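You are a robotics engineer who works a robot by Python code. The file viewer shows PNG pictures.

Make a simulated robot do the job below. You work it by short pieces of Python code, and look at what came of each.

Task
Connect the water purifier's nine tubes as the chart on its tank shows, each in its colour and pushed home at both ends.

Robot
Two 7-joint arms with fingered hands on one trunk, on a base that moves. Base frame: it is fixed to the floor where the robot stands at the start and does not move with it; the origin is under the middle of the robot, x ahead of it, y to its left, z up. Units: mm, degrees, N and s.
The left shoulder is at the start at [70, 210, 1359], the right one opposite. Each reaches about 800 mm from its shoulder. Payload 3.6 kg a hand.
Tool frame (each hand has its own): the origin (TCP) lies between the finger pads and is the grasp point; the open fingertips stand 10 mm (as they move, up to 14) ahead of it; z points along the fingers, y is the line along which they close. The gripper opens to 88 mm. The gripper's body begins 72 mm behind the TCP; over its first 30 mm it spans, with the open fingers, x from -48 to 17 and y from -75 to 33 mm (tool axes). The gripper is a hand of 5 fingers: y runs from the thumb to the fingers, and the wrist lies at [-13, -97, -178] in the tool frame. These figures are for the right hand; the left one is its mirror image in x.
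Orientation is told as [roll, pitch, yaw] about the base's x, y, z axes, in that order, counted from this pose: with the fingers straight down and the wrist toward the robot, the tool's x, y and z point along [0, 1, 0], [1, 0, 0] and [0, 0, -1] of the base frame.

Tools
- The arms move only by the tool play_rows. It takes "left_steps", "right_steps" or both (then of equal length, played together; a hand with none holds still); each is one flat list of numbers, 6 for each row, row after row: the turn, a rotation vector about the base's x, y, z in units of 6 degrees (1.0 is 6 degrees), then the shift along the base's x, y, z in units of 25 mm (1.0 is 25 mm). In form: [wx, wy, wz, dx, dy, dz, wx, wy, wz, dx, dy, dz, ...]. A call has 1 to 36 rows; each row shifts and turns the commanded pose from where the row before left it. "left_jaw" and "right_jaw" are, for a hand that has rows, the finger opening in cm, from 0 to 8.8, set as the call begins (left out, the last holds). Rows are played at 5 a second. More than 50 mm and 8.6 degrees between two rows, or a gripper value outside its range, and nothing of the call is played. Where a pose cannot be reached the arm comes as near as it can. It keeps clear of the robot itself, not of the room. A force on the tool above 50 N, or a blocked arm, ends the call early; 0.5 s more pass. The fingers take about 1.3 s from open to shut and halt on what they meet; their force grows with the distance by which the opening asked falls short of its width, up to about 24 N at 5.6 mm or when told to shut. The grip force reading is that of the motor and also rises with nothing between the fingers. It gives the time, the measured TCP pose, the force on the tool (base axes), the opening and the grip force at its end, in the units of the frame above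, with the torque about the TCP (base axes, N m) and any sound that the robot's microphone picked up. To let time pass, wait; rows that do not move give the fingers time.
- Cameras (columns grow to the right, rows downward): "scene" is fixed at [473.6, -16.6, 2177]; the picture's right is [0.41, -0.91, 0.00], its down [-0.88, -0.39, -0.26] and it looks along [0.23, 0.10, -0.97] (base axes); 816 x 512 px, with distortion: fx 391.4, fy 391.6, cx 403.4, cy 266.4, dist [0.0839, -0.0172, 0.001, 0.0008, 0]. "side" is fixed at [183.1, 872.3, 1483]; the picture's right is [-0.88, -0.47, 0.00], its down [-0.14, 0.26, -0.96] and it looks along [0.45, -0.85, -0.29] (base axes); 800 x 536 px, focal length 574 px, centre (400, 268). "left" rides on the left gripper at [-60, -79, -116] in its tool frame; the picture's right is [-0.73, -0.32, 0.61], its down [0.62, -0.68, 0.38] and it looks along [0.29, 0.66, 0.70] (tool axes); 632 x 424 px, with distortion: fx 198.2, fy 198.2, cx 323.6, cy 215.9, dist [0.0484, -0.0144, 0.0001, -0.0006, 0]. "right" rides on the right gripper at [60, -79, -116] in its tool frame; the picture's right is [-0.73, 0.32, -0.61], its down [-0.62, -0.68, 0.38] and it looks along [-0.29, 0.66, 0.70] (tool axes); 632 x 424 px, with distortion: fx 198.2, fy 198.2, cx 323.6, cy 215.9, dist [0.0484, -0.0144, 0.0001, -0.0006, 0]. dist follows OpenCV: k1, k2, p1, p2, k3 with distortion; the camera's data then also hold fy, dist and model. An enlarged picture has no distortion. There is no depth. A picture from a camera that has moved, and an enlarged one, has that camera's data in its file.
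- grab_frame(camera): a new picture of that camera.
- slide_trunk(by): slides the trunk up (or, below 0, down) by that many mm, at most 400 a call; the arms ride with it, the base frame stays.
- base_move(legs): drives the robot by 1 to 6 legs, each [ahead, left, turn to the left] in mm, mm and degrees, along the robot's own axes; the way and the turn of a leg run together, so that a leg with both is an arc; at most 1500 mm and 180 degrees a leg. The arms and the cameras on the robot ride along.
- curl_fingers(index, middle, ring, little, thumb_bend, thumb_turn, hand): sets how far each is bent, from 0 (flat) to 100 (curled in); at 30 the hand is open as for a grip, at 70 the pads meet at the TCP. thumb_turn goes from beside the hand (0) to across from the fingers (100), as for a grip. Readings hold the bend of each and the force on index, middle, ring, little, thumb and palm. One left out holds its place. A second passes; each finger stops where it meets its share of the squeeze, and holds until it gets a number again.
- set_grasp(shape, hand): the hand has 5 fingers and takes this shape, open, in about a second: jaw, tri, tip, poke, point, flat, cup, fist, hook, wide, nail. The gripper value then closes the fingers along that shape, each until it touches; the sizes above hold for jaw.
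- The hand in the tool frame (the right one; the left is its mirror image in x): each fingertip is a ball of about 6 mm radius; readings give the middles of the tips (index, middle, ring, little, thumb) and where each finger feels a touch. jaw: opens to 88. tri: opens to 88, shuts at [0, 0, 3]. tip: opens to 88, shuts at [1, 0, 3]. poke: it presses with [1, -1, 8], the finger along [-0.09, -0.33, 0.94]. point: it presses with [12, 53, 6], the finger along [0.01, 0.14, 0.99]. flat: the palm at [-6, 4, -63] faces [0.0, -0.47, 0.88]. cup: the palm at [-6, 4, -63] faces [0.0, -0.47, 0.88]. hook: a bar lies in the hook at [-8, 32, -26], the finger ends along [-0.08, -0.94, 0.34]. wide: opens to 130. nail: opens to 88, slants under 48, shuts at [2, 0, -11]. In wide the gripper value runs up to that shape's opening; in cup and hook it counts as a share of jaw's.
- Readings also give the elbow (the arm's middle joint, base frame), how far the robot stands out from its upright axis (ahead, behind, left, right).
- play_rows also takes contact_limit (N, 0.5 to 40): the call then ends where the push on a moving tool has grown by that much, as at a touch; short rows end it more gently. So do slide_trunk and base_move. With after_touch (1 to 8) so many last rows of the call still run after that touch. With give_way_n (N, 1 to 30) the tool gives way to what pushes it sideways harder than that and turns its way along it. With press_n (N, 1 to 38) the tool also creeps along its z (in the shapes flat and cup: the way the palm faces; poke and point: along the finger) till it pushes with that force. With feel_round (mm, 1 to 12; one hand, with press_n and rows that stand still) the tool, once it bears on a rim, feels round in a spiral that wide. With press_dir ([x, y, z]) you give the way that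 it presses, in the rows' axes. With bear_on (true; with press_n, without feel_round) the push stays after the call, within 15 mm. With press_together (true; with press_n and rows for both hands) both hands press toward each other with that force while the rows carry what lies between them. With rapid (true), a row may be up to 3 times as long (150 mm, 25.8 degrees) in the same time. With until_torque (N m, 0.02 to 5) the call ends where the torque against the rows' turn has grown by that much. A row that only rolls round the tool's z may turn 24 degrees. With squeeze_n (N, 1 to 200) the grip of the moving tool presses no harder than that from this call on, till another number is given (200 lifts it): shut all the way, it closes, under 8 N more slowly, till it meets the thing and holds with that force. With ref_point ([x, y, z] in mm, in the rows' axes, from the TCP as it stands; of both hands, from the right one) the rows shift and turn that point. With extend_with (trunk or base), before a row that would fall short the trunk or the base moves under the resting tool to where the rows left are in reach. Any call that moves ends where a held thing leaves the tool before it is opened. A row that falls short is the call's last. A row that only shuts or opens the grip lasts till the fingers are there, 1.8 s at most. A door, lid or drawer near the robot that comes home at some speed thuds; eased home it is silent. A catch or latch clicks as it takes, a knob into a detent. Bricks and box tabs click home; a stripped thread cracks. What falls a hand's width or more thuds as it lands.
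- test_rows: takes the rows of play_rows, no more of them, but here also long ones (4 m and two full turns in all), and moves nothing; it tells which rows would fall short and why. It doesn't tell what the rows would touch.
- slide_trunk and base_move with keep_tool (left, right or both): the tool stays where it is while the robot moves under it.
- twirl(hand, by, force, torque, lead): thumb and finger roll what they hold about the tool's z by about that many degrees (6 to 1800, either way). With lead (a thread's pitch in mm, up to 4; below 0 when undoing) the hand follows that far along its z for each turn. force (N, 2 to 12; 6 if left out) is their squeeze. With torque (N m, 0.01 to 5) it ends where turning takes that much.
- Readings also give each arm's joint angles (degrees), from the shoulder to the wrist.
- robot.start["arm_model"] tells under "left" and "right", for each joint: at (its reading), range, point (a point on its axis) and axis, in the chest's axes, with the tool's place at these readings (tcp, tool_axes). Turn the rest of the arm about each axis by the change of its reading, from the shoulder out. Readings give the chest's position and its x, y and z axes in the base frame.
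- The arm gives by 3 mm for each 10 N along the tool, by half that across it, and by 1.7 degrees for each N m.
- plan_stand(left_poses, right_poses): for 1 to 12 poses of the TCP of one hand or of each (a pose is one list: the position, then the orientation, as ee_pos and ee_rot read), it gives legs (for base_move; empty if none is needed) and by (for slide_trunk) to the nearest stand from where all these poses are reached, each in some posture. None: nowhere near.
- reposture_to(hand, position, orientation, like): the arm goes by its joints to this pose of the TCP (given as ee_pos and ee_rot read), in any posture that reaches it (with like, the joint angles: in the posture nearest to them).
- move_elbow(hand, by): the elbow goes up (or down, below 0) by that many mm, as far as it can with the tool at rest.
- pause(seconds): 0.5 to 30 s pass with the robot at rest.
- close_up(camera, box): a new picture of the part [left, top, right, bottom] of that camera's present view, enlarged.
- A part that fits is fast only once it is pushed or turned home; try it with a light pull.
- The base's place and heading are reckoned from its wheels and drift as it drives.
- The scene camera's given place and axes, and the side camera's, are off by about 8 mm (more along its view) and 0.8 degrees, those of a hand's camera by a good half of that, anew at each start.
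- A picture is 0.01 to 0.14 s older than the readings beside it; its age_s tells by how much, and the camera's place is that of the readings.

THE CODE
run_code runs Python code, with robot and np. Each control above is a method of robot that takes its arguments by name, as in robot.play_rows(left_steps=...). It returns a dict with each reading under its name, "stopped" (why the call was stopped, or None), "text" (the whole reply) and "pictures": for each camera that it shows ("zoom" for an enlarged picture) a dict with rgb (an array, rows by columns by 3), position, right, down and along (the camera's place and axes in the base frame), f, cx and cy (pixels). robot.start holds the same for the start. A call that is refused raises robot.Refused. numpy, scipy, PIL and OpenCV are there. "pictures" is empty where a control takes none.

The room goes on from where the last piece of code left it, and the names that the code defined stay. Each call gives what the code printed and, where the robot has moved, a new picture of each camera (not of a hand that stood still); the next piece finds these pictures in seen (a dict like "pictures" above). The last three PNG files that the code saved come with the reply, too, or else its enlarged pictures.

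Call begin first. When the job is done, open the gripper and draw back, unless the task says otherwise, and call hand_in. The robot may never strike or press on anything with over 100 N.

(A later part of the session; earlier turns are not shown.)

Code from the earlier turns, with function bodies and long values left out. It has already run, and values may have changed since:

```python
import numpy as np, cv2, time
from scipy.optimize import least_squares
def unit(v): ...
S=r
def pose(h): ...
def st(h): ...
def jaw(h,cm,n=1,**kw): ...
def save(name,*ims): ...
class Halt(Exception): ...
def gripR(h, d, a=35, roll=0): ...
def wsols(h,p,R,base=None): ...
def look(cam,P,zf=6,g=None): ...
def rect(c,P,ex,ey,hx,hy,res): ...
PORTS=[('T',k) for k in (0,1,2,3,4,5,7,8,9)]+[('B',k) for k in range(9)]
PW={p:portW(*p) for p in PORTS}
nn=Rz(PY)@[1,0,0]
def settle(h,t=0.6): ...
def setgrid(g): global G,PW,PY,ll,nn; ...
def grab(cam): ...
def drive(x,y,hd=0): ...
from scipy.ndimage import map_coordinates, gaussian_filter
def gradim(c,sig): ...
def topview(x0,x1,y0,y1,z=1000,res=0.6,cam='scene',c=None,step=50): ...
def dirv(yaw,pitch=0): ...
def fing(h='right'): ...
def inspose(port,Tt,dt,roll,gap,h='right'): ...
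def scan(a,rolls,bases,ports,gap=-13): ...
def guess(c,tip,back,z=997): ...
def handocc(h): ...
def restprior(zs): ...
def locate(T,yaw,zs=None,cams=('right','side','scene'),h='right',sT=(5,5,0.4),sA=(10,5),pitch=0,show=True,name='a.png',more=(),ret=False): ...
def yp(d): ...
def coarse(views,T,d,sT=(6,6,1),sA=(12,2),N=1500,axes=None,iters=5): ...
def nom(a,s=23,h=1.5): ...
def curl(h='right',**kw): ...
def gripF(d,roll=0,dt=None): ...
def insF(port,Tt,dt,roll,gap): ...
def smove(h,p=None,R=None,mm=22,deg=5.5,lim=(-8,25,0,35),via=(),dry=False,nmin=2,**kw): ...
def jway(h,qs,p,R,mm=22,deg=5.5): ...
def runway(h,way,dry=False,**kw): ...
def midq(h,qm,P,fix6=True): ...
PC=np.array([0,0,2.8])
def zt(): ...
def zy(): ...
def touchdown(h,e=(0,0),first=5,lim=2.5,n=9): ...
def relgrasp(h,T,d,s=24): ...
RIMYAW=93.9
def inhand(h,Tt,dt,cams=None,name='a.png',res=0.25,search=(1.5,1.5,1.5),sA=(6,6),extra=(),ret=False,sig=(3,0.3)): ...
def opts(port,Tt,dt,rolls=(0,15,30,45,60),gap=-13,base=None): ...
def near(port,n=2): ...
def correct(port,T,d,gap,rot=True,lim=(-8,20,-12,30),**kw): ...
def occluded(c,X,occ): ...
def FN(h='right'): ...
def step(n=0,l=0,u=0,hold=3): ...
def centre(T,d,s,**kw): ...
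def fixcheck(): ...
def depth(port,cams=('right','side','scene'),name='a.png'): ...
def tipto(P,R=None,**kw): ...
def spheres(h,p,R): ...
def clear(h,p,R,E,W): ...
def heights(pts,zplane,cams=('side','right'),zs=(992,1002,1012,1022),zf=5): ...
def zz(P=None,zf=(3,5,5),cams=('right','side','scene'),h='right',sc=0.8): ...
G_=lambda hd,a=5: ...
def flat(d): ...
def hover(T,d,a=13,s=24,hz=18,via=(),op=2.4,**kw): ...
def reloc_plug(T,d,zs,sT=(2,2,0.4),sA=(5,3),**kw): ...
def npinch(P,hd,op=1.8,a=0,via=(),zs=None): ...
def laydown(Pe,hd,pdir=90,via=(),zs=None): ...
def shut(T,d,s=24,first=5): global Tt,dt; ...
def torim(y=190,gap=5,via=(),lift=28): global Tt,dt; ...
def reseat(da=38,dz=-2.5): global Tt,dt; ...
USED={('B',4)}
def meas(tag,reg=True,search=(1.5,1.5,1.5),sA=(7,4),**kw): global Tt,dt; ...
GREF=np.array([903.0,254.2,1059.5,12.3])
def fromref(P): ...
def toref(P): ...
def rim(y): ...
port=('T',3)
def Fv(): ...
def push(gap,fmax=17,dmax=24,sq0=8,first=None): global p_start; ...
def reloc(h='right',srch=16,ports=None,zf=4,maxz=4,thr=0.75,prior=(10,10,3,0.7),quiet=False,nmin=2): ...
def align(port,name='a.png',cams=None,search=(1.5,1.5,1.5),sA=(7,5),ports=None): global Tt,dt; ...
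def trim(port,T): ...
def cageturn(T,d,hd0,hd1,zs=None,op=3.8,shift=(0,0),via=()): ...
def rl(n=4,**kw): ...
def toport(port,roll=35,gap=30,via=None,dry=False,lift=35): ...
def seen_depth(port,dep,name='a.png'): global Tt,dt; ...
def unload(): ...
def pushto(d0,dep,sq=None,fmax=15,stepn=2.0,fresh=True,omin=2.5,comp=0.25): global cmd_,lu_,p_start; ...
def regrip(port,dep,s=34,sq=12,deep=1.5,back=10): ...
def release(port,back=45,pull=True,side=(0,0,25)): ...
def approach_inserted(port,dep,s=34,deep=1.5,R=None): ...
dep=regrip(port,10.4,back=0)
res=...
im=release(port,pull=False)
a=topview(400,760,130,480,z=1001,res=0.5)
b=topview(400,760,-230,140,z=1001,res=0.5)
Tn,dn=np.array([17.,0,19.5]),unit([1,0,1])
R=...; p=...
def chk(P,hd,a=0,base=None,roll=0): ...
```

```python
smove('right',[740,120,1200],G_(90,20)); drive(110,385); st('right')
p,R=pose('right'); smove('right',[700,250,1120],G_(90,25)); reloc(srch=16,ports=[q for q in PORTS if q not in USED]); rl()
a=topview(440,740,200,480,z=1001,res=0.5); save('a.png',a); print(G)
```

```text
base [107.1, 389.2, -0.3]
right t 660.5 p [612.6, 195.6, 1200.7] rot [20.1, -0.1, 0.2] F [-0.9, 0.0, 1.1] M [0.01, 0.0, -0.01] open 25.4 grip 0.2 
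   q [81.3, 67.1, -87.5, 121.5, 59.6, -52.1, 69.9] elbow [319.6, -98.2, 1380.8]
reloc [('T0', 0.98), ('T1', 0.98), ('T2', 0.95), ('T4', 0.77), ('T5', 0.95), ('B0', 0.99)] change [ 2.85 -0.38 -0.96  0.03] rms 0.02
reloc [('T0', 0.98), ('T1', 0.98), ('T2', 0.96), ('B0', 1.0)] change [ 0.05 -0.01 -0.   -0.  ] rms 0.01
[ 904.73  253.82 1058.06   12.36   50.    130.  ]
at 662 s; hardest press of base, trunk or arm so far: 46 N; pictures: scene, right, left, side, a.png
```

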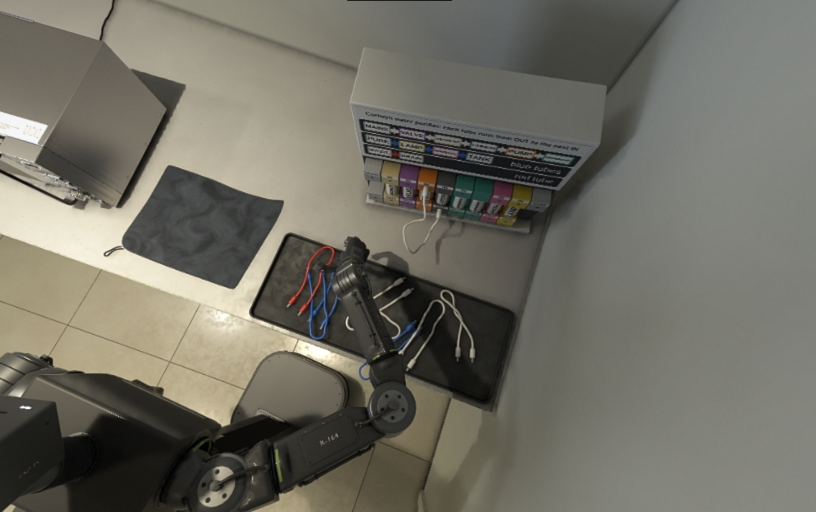

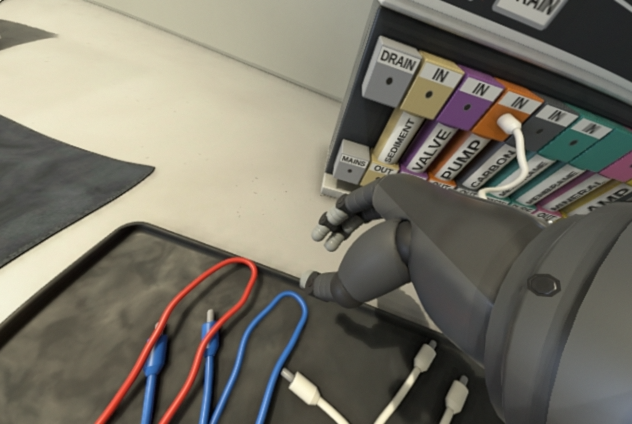

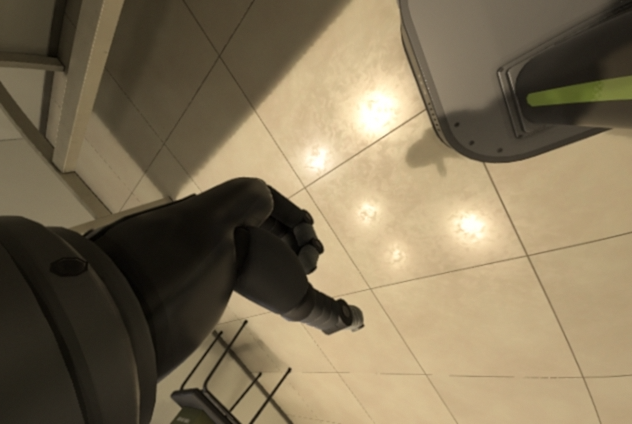

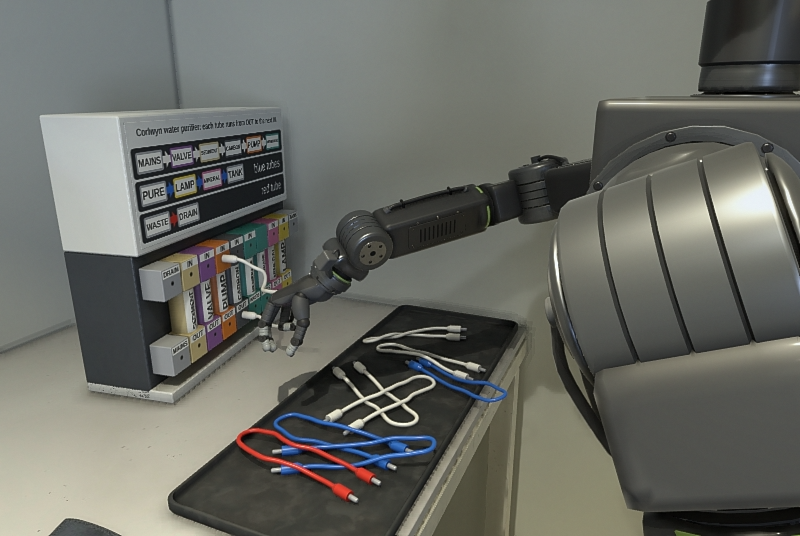

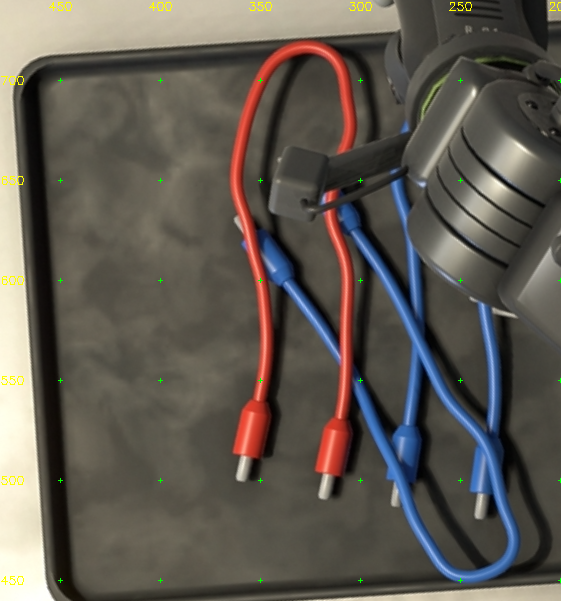

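```python
for P in [(682,356,996),(640,350,1130),(570,345,1215),(570,430,1215),(682,436,1005)]: chk(P,172,0); 
R=G_(172,0); p0,R0_=pose('right')
smove('right',(682,436,1005),R,via=[((682,356,1060),R),((682,356,996),R),((640,350,1130),R),((570,345,1215),R),((570,430,1215),R),((640,433,1130),R)],dry=True)
print(zy())
```

```text
(682, 356, 996) 172 None [([72, 17, -104, 55, 123, -41, -65], [463, 110, 1301], 40), ([72, 17, -104, 55, -57, 41, 115], [463, 110, 1301], 40)]
(640, 350, 1130) 172 None [([91, 30, -109, 86, 117, -40, -41], [457, 41, 1398], 38), ([94, 29, -113, 86, -59, 38, 137], [459, 45, 1410], 34)]
(570, 345, 1215) 172 None [([105, 39, -111, 108, 113, -41, -24], [427, 0, 1460], 36), ([116, 34, -125, 108, -54, 32, 148], [425, 18, 1503], 22)]
(570, 430, 1215) 172 None [([102, 25, -106, 102, 105, -41, -12], [463, 66, 1452], 40), ([119, 17, -128, 102, -45, 24, 150], [449, 104, 1532], 19)]
(682, 436, 1005) 172 None [([67, 6, -92, 46, 107, -46, -56], [462, 171, 1281], 29), ([67, 6, -92, 46, -73, 46, 124], [462, 171, 1281], 29)]
rows 47 clear [  7.24  93.34 147.32 211.67] margin 28 [ 66.36   5.59 -89.87  46.47 105.22 -46.62 -55.51] [ 460.8   170.73 1278.27] every row is in reach
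992.856070456002
at 662 s; hardest press of base, trunk or arm so far: 46 N; pictures: scene, side
```

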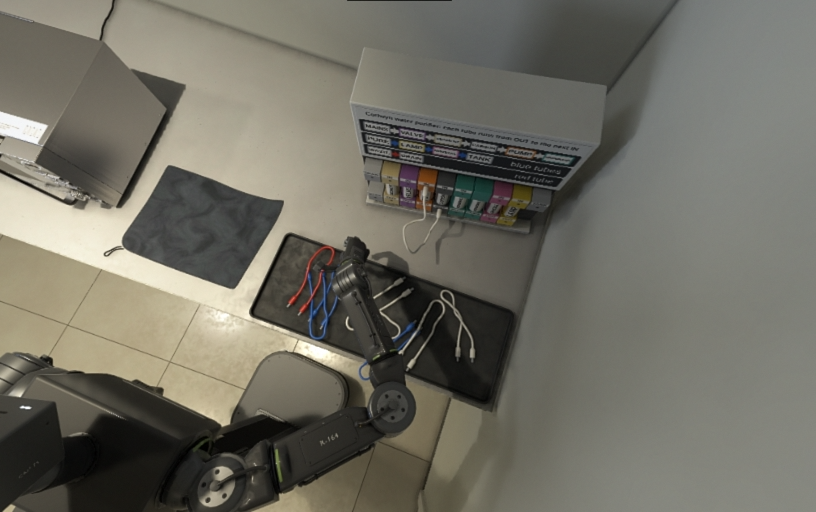

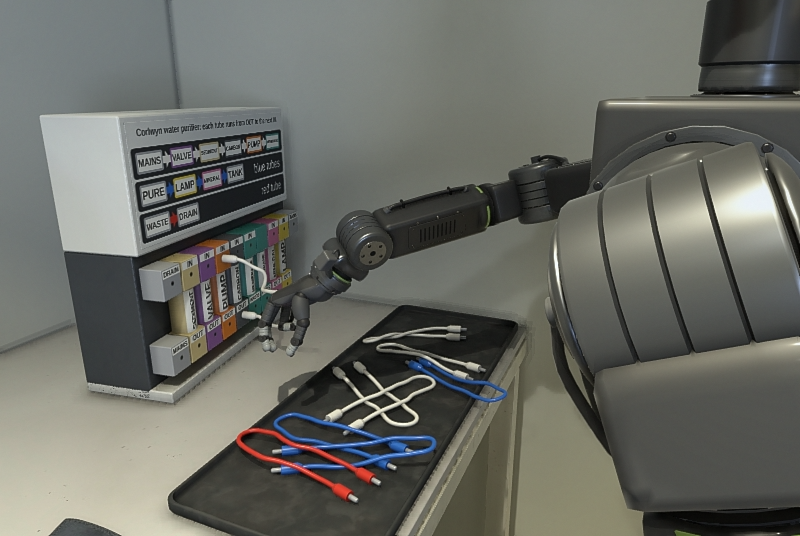

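```python
R=G_(170,0); P=np.array([682,356,zy()+9])-R@PC
smove('right',P+[0,0,30],R,via=[(P+[0,0,70],R)],jaw=2.0); smove('right',P,R,contact_limit=3,ok=True); jaw('right',0,3,squeeze_n=3); fing(); a=zz(zf=(2.5,5,5))
smove('right',(640,350,1130),R,via=[(P+[-3,0,50],R)],mm=16); b=zz([600,340,1070],zf=(1.3,3,4))
smove('right',(570,348,1215),R,mm=16); c=zz([560,340,1110],zf=(1.3,2.5,4))
save('a.png',*a); save('b.png',*b); save('c.png',*c)
```

```text
tips [[6.2, 0.9, 2.9], [-7.6, 3.0, 2.9], [0.3, -10.2, 3.5]] touch [[3.4, -12.9, 11.0]] f [0.0, 0.0, 0.1, 0.0, 5.4, 0.0] open 0.0 grip 3.0 t 670.9
  off target by 4.0 mm 0.1 deg [-0.7  2.3 -3.2]
at 678 s; hardest press of base, trunk or arm so far: 46 N; pictures: scene, right, side, a.png, b.png, c.png
```

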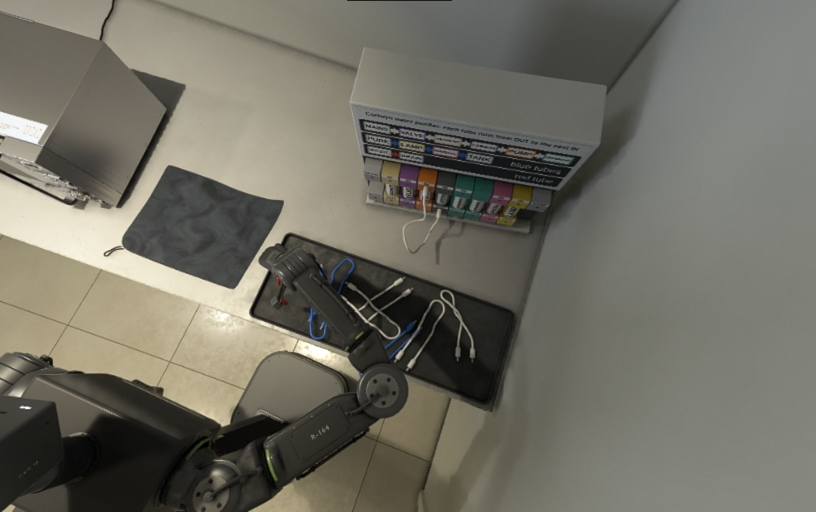

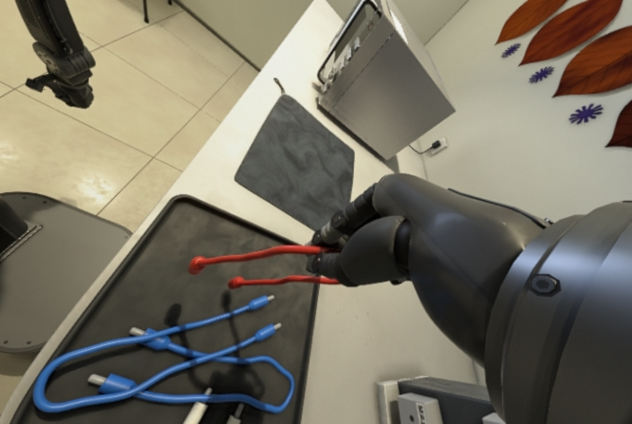

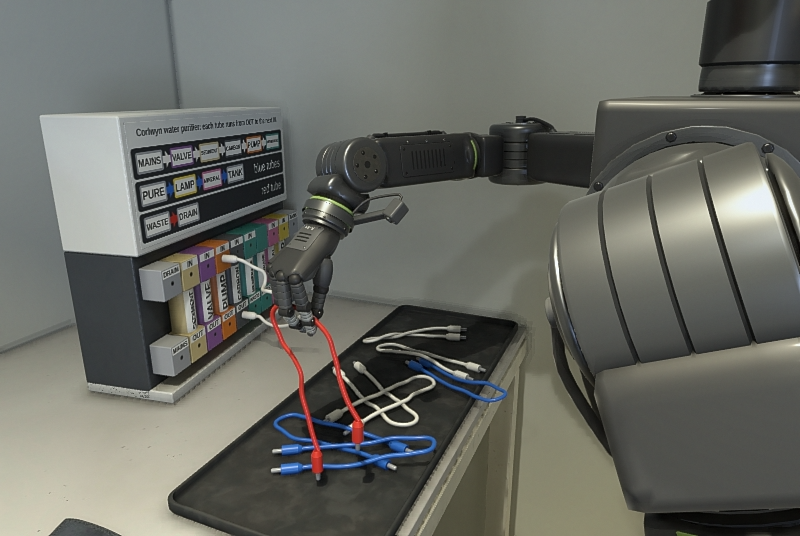

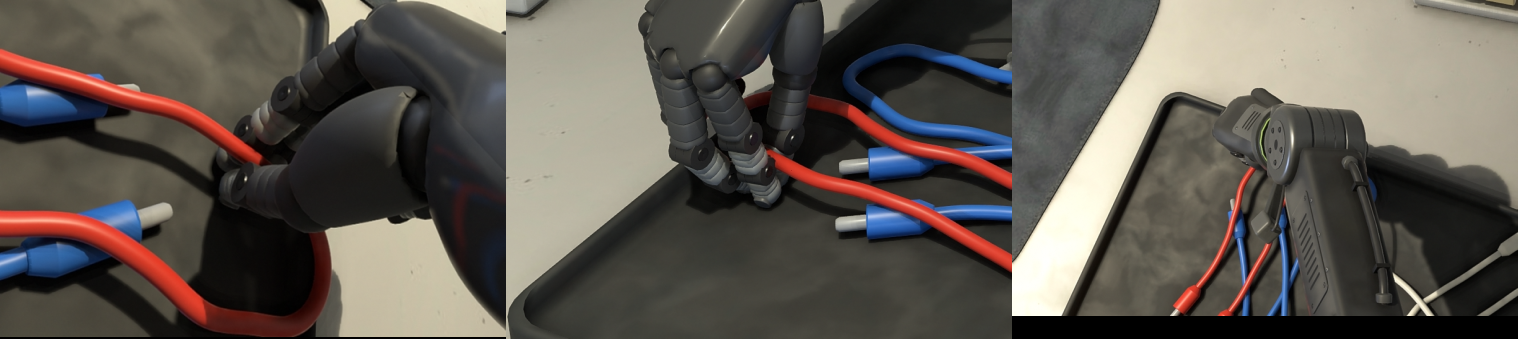

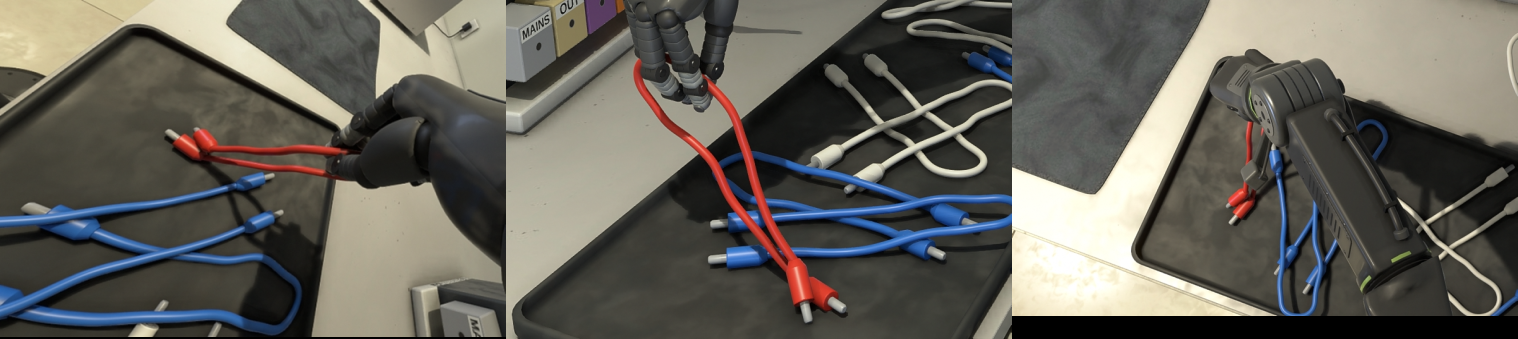

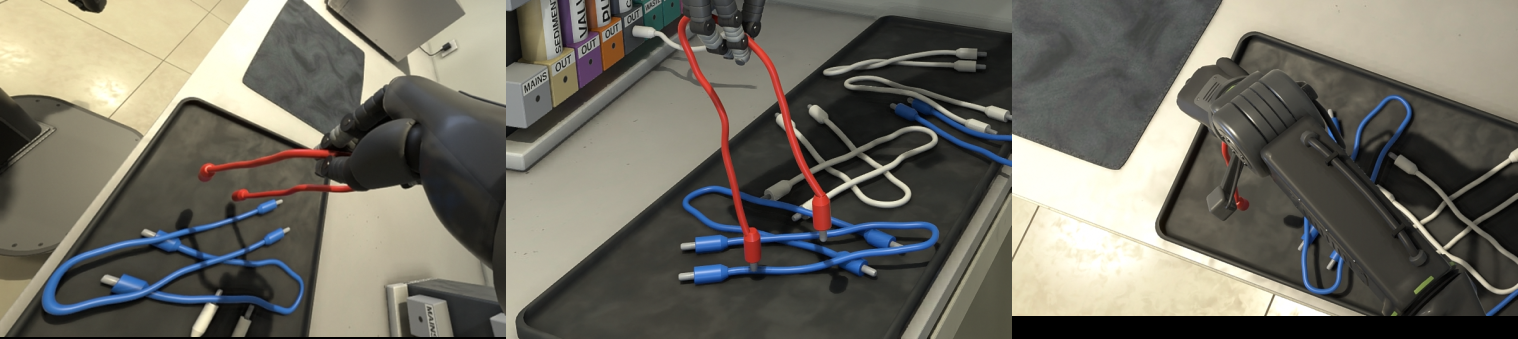

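```python
R=G_(105,0)
smove('right',(535,418,1212),R,mm=14); settle('right',1.0); a=zz([540,420,1100],zf=(1.3,2.5,4))
smove('right',(688,415,1012),R,via=[((565,418,1185),R),((625,417,1130),R),((672,416,1060),R)],mm=14); b=zz([620,420,1010],zf=(1.3,3,4))
jaw('right',4.5,4); smove('right',(680,412,1100),R,mm=14); c=zz([620,400,1010],zf=(1.3,3,4))
save('a.png',*a); save('b.png',*b); save('c.png',*c)
```

```text
off target by 3.1 mm 0.3 deg [ 0.8  3.  -0.3]
  off target by 5.0 mm 0.3 deg [ 3.1  1.2 -3.7]
at 696 s; hardest press of base, trunk or arm so far: 46 N; pictures: scene, right, side, a.png, b.png, c.png
```

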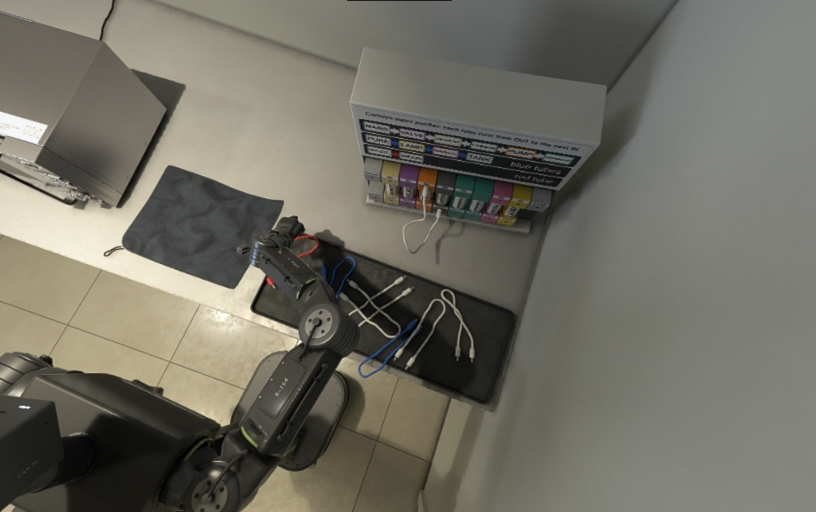

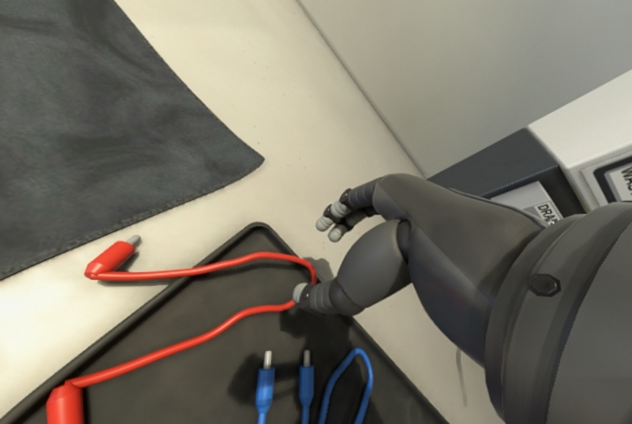

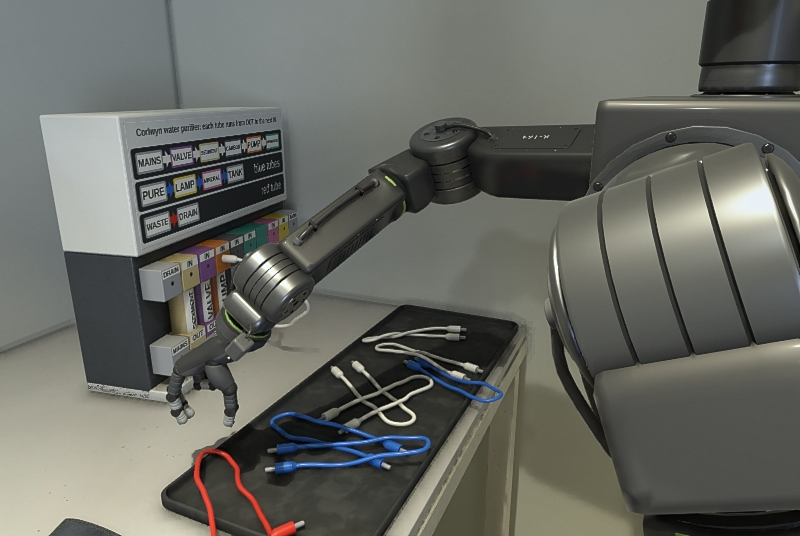

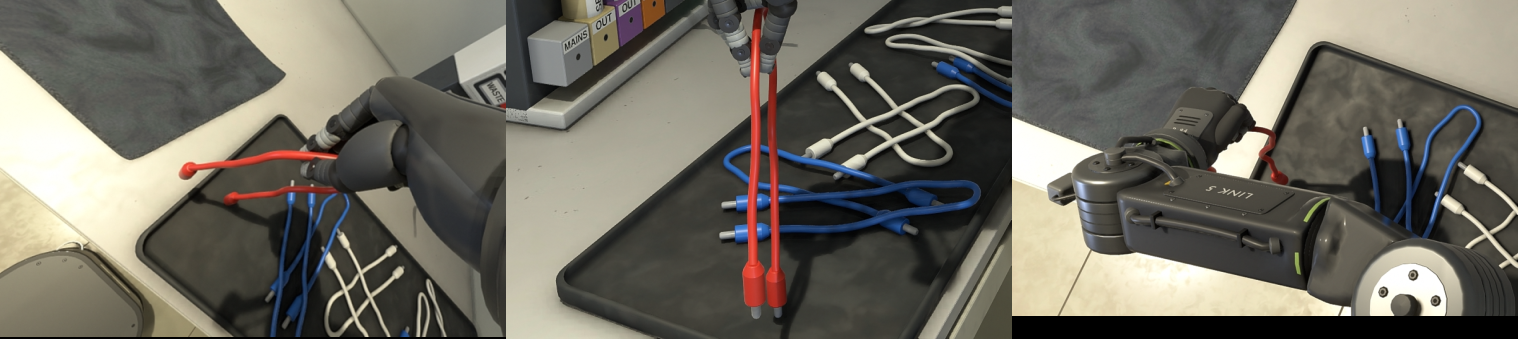

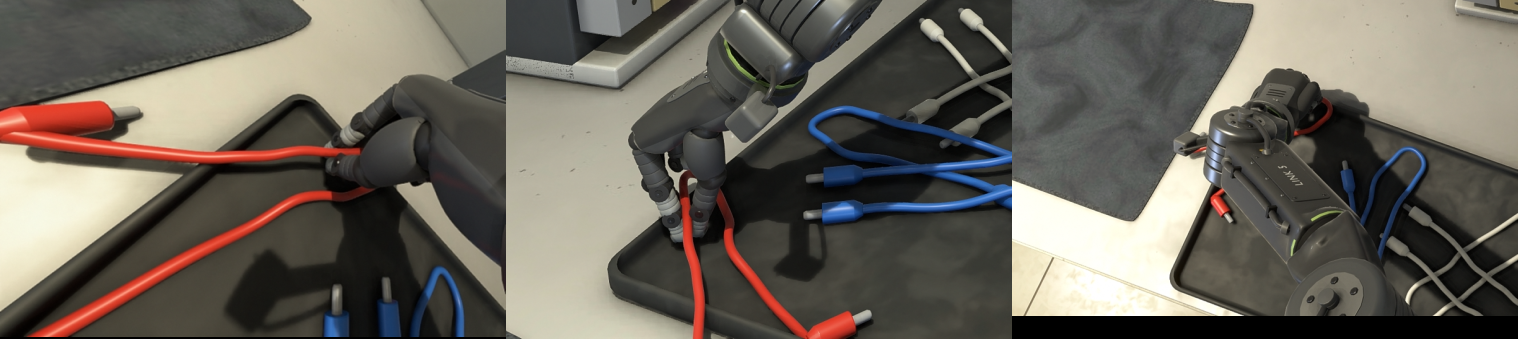

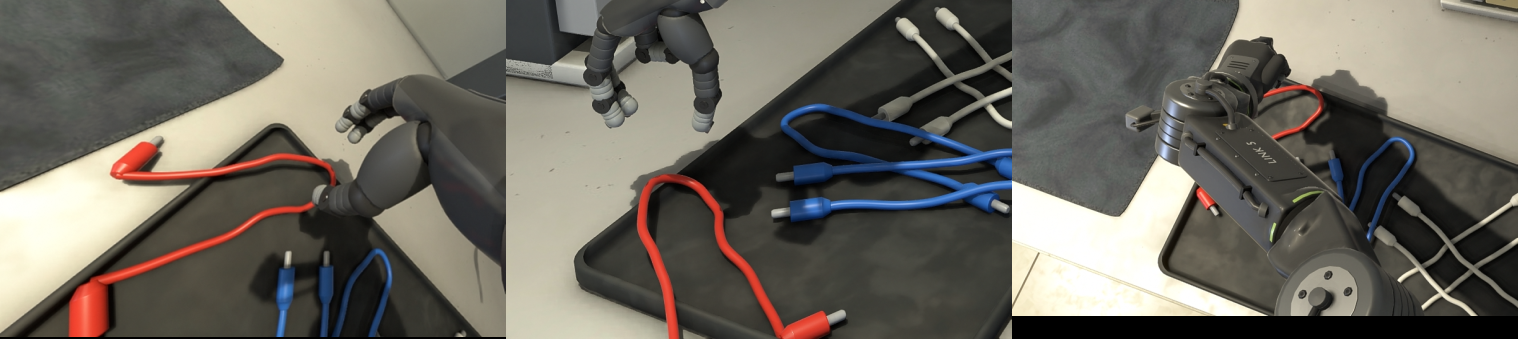

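```python
import os,glob
smove('right',(690,200,1150),G_(90,25),jaw=2.4); rl()
fs=sorted(glob.glob('*scene*'),key=os.path.getmtime); print(os.getcwd(),len(fs),fs[-3:])
smove('right',(560,-20,1200),G_(90,10)); 
def rimfit(ys=np.arange(-150,430,20),c=None,show=True):
    g=grab('scene'); pts=[]
    for yc in (320,100,-120):
        c=look('scene',[735,yc,1003],4,g); im=rect(c,np.array([735,yc,1003.]),np.array([0,-1.,0]),np.array([-1.,0,0]),110,45,0.25).astype('f4').mean(2)
        for j in range(20,im.shape[1]-20,40):
            col=gaussian_filter(im[:,j-8:j+8].mean(1),1.0); gr=np.diff(col); i=gr.argmin()
            if gr[i]<-4: pts.append((yc+110-j*0.25,780-(i+1)*0.25,gr[i]))
    pts=np.array(pts); f=lambda x: x[0]+x[1]*(320-pts[:,0])-pts[:,1]; s=least_squares(f,[720,0.068],loss='cauchy',f_scale=0.4)
    print('outer edge',s.x,'inliers',(abs(s.fun)<0.7).sum(),len(pts)); return s.x
e=rimfit(); save('a.png',topview(400,780,130,530,z=1001,res=0.5),topview(400,780,-260,140,z=1001,res=0.5))
```

```text
off target by 3.4 mm 0.4 deg [ 2.2 -2.   1.6]
reloc [('T0', 0.98), ('T1', 0.99), ('T2', 0.96), ('B0', 1.0)] change [ 0.31  0.58  1.3  -0.03] rms 0.04
/workdir/runs/start0 0 []
outer edge [732.44   0.05] inliers 59 66
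at 704 s; hardest press of base, trunk or arm so far: 46 N; pictures: scene, right, side, a.png
```

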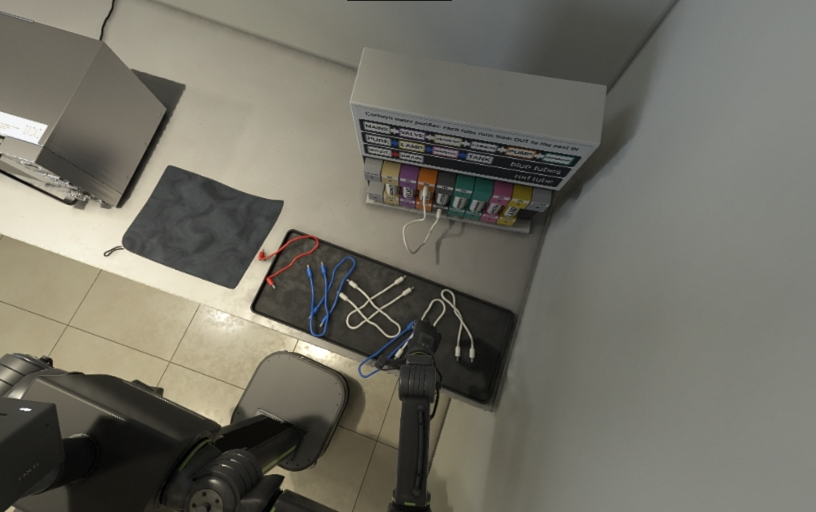

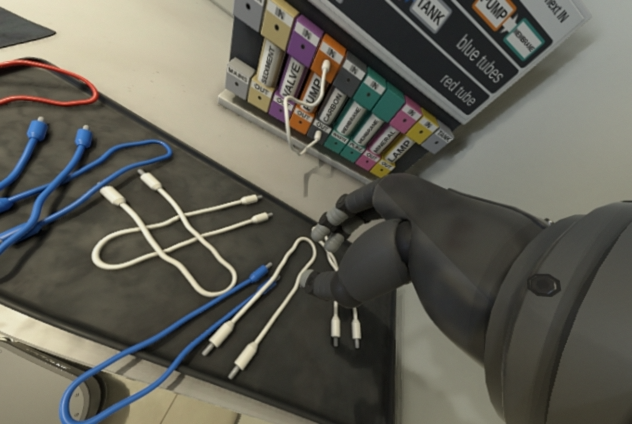

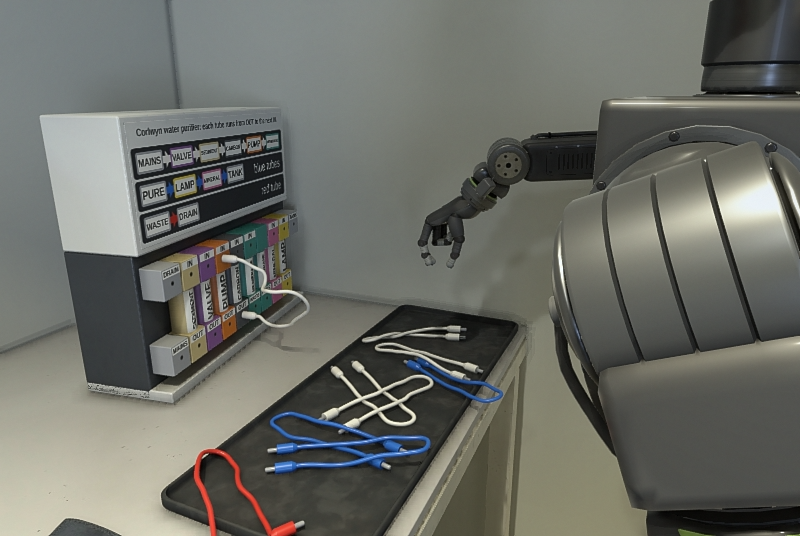

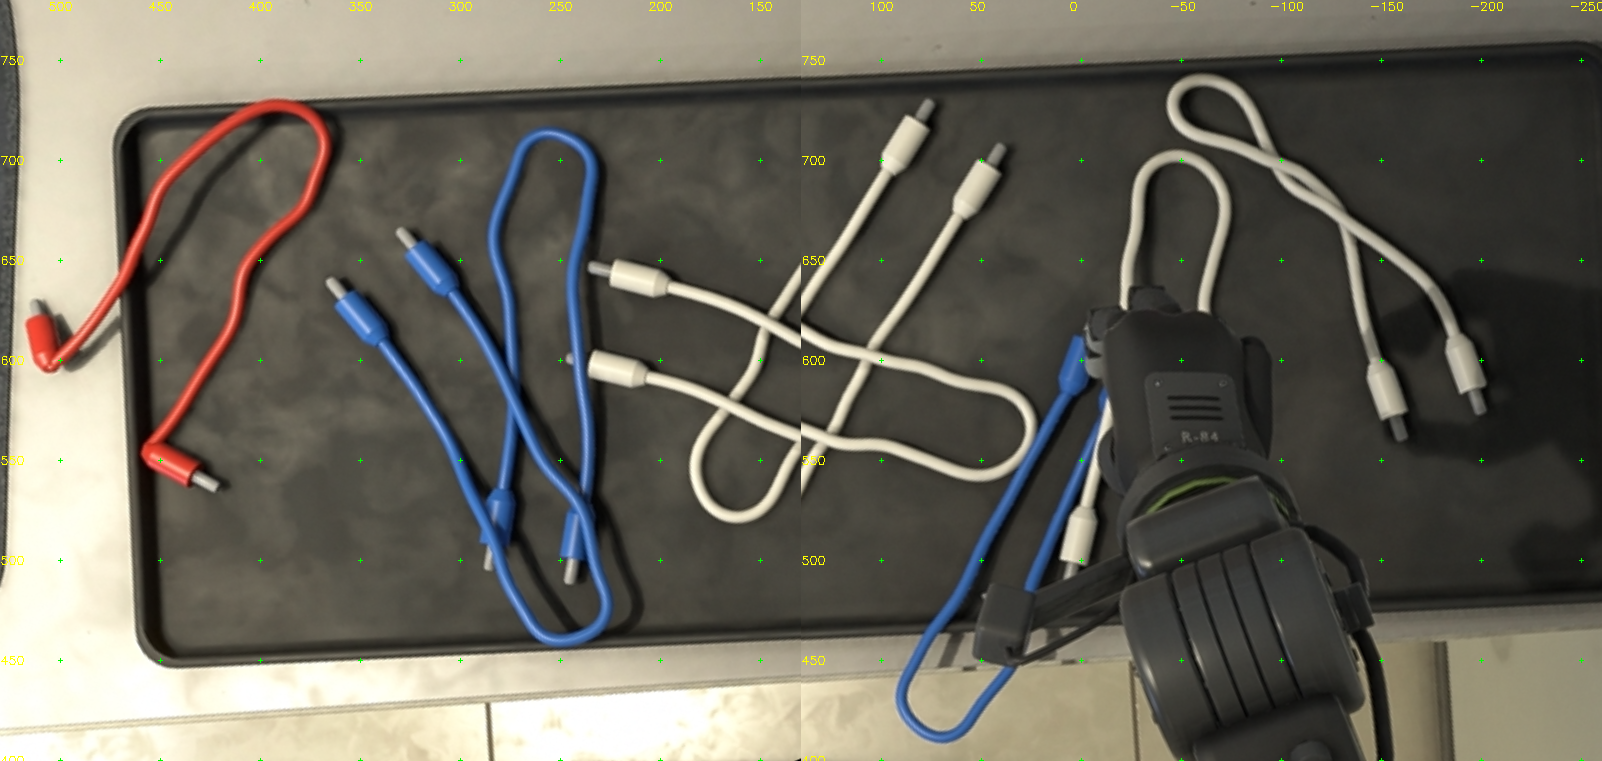

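```python
def setrim(e):
    global RIMREF,RIMYAW
    a_=toref([e[0]-4.3,320,1000]); b_=toref([e[0]-4.3+e[1]*320,0,1000]); sl=(b_[0]-a_[0])/(a_[1]-b_[1]); RIMREF=(a_[0]+sl*(a_[1]-320),sl); print(RIMREF)
    RIMYAW=90+np.degrees(np.arctan(e[1]))
def rim(y):
    yr=toref([730,y,1000])[1]; return fromref([RIMREF[0]+RIMREF[1]*(320-yr),yr,GREF[2]-52.3])
setrim(e); print(rim(320),RIMYAW,e)
smove('right',(660,270,1100),G_(70,15)); rl()
T,d=locate([666,331,1001],38,zy(),sT=(3,3,0.5),sA=(6,3)); st('right'); hover(T,d,dry=True)
```

```text
(np.float64(726.1191689993384), np.float64(0.04676072925043188))
[ 728.14  320.   1007.05] 92.70243419716083 [732.44   0.05]
reloc [('T0', 0.98), ('T1', 0.98), ('T2', 0.96), ('B0', 0.99)] change [-0.03 -1.38 -0.18 -0.04] rms 0.02
fit T [ 665.59  328.7  1000.97] d [0.77 0.64 0.  ] yaw 40.0 pitch 0.2 ['right 75/75/75', 'side 77/77/77', 'scene 0/0/73']
right t 708.5 p [658.6, 272.0, 1100.4] rot [15.0, -0.1, -19.7] F [0.9, -0.6, -0.1] M [-0.02, 0.0, -0.02] open 24.1 grip 0.1 
   q [87.7, 38.5, -112.0, 107.8, 37.2, -62.2, 115.1] elbow [434.6, 2.4, 1380.5]
rows 9 clear [ 21.43 100.86 207.47 252.52] margin 1 [  84.88   12.58 -124.19   91.09   46.28  -78.53  151.38] [ 478.47  127.72 1358.38] every row is in reach
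at 708 s; hardest press of base, trunk or arm so far: 46 N; pictures: scene, right, side, a.png
```

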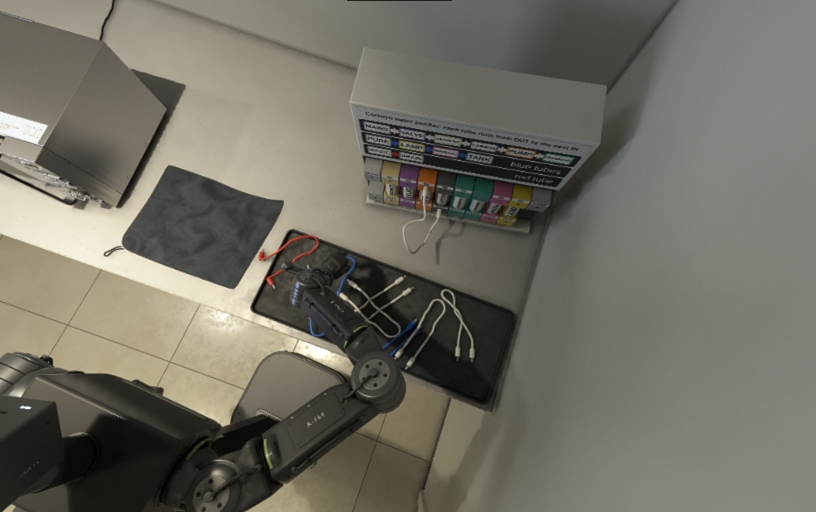

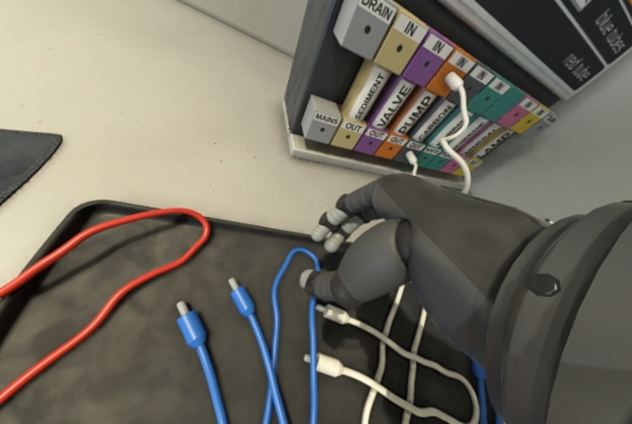

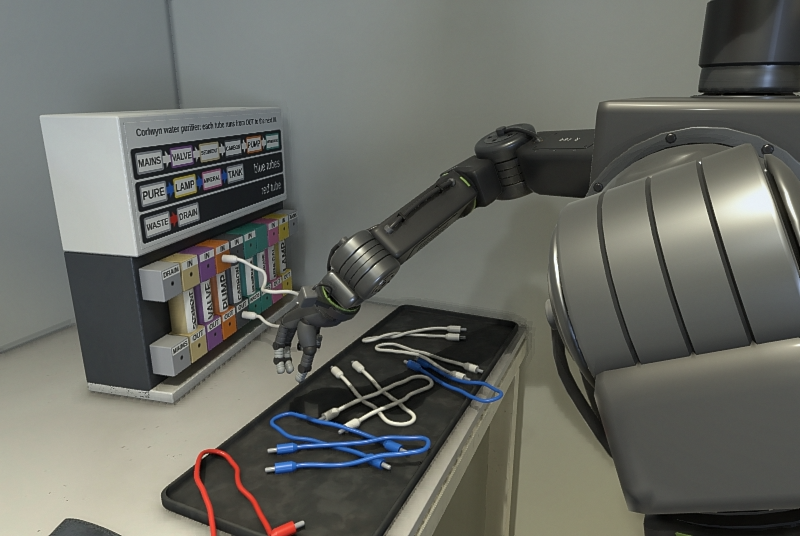

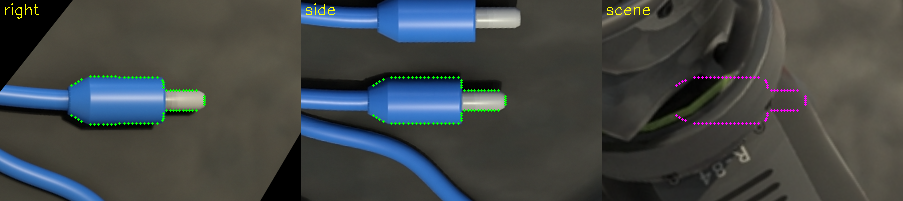

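```python
def pick(T,d,zs,s=25,via=(),a=12):
    hover(T,d,a=a,s=s,hz=17,via=via); rl(); T2,d2=reloc_plug(T,d,None,sT=(2,2,1.2),sA=(4,3),name='b.png')
    if np.linalg.norm(T2-T)>6 or d2@d<0.985: raise Halt('plug moved or misfit')
    e=relgrasp('right',T2,d2,s); print('  rel',e)
    shut(T2,d2,s=s,first=max(3,min(11,e[2]-6))); im=meas('shut')
    if S['right_opening']<6: save('a.png',im); raise Halt('poor grip')
    return im
im0=pick(T,d,zy()); im1=torim(318,lift=25); im2=reseat(da=33); save('a.png',np.vstack([im0,im1,im2]))
```

```text
reloc [('B0', 0.99), ('B1', 0.99), ('B2', 0.97), ('B3', 0.99)] change [0.45 0.6  1.29 0.02] rms 0.03
fit T [ 666.63  328.41 1001.63] d [ 0.77  0.64 -0.  ] yaw 39.9 pitch -0.1 ['right 49/54/77', 'side 64/64/77', 'scene 0/0/73']
  rel [-3.01 -0.74 16.5 ]
  >> stopped in row 7 (right hand): the force on the tool changed by as much as was asked; the commanded pose now lies on the row's line, as far along as the tool got
  rel at touch [ 0.32 -0.32  1.17] PCz-Cz 1.1
  tips [[7.5, 8.5, 2.6], [-7.8, 9.7, 2.7], [0.0, -11.8, 2.2]] touch [[7.3, 5.9, 5.0], [-8.7, 6.7, 5.5], [0.2, -8.6, 3.3]] f [5.1, 4.3, 0.0, 0.0, 7.4, 0.1] open 8.8 grip 7.4 t 715.0
reloc [('B0', 0.98), ('B2', 0.97), ('B3', 0.99)] change [ 0.08  0.05 -1.91  0.01] rms 0.02
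shut t 715.0 grip 7.4 [5.1, 4.3, 0.0, 0.0, 7.4, 0.1]
fit T [ 667.19  327.96 1000.09] d [0.78 0.62 0.  ] yaw 38.6 pitch 0.2 ['right 42/42/77', 'side 48/48/77', 'scene 0/0/73']
  in hand: tip [23.97  0.63 11.37] a 11.8 skew 1.1 s 25.2 y 0.1 deep -3.5
reloc [('T0', 0.97), ('T1', 0.97), ('B0', 0.99)] change [-0.35 -0.08  0.44 -0.01] rms 0.04
rim t 718.4 grip 4.9 [3.2, 1.7, 0.0, 0.0, 4.4, 0.0]
fit T [ 727.53  340.71 1013.76] d [-0.02  1.    0.01] yaw 91.4 pitch 0.4 ['right 30/30/77', 'side 41/47/77', 'scene 0/0/73']
  in hand: tip [21.95  0.23 15.75] a 11.6 skew 2.2 s 24.1 y -0.7 deep -8.3
  centre-rim [-0.31  0.    6.89] yaw,pitch (91.3992833069623, 0.42308929508463144)
  >> stopped in row 4 (right hand): the force on the tool changed by as much as was asked; the commanded pose now lies on the row's line, as far along as the tool got
  on rim [-0.36  0.    6.89] [0.1, -0.3, 1.2]
  F [0.2, -1.5, 15.0]
  tips [[7.8, 6.5, 3.2], [-7.1, 8.5, 3.5], [2.1, -10.9, 2.3]] touch [[5.2, 4.2, 4.9], [-6.0, 5.2, 2.9], [0.9, -8.2, 3.3]] f [9.0, 3.3, 0.0, 0.0, 10.0, 0.1] open 7.6 grip 8.3 t 722.5
reloc [('B0', 0.98), ('B1', 0.98), ('B2', 0.95), ('B3', 0.98)] change [-1.03  0.14  0.15 -0.  ] rms 0.02
reseat t 722.5 grip 8.3 [9.0, 3.3, 0.0, 0.0, 10.0, 0.1]
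fit T [ 726.58  341.59 1013.78] d [ 0.01  1.   -0.  ] yaw 89.1 pitch -0.1 ['right 24/37/73', 'side 52/53/77', 'scene 35/35/73']
  in hand: tip [16.59  1.35 22.8 ] a 45.3 skew 4.7 s 25.9 y -0.8 deep -2.3
at 723 s; hardest press of base, trunk or arm so far: 46 N; pictures: scene, right, side, b.png, a.png
```

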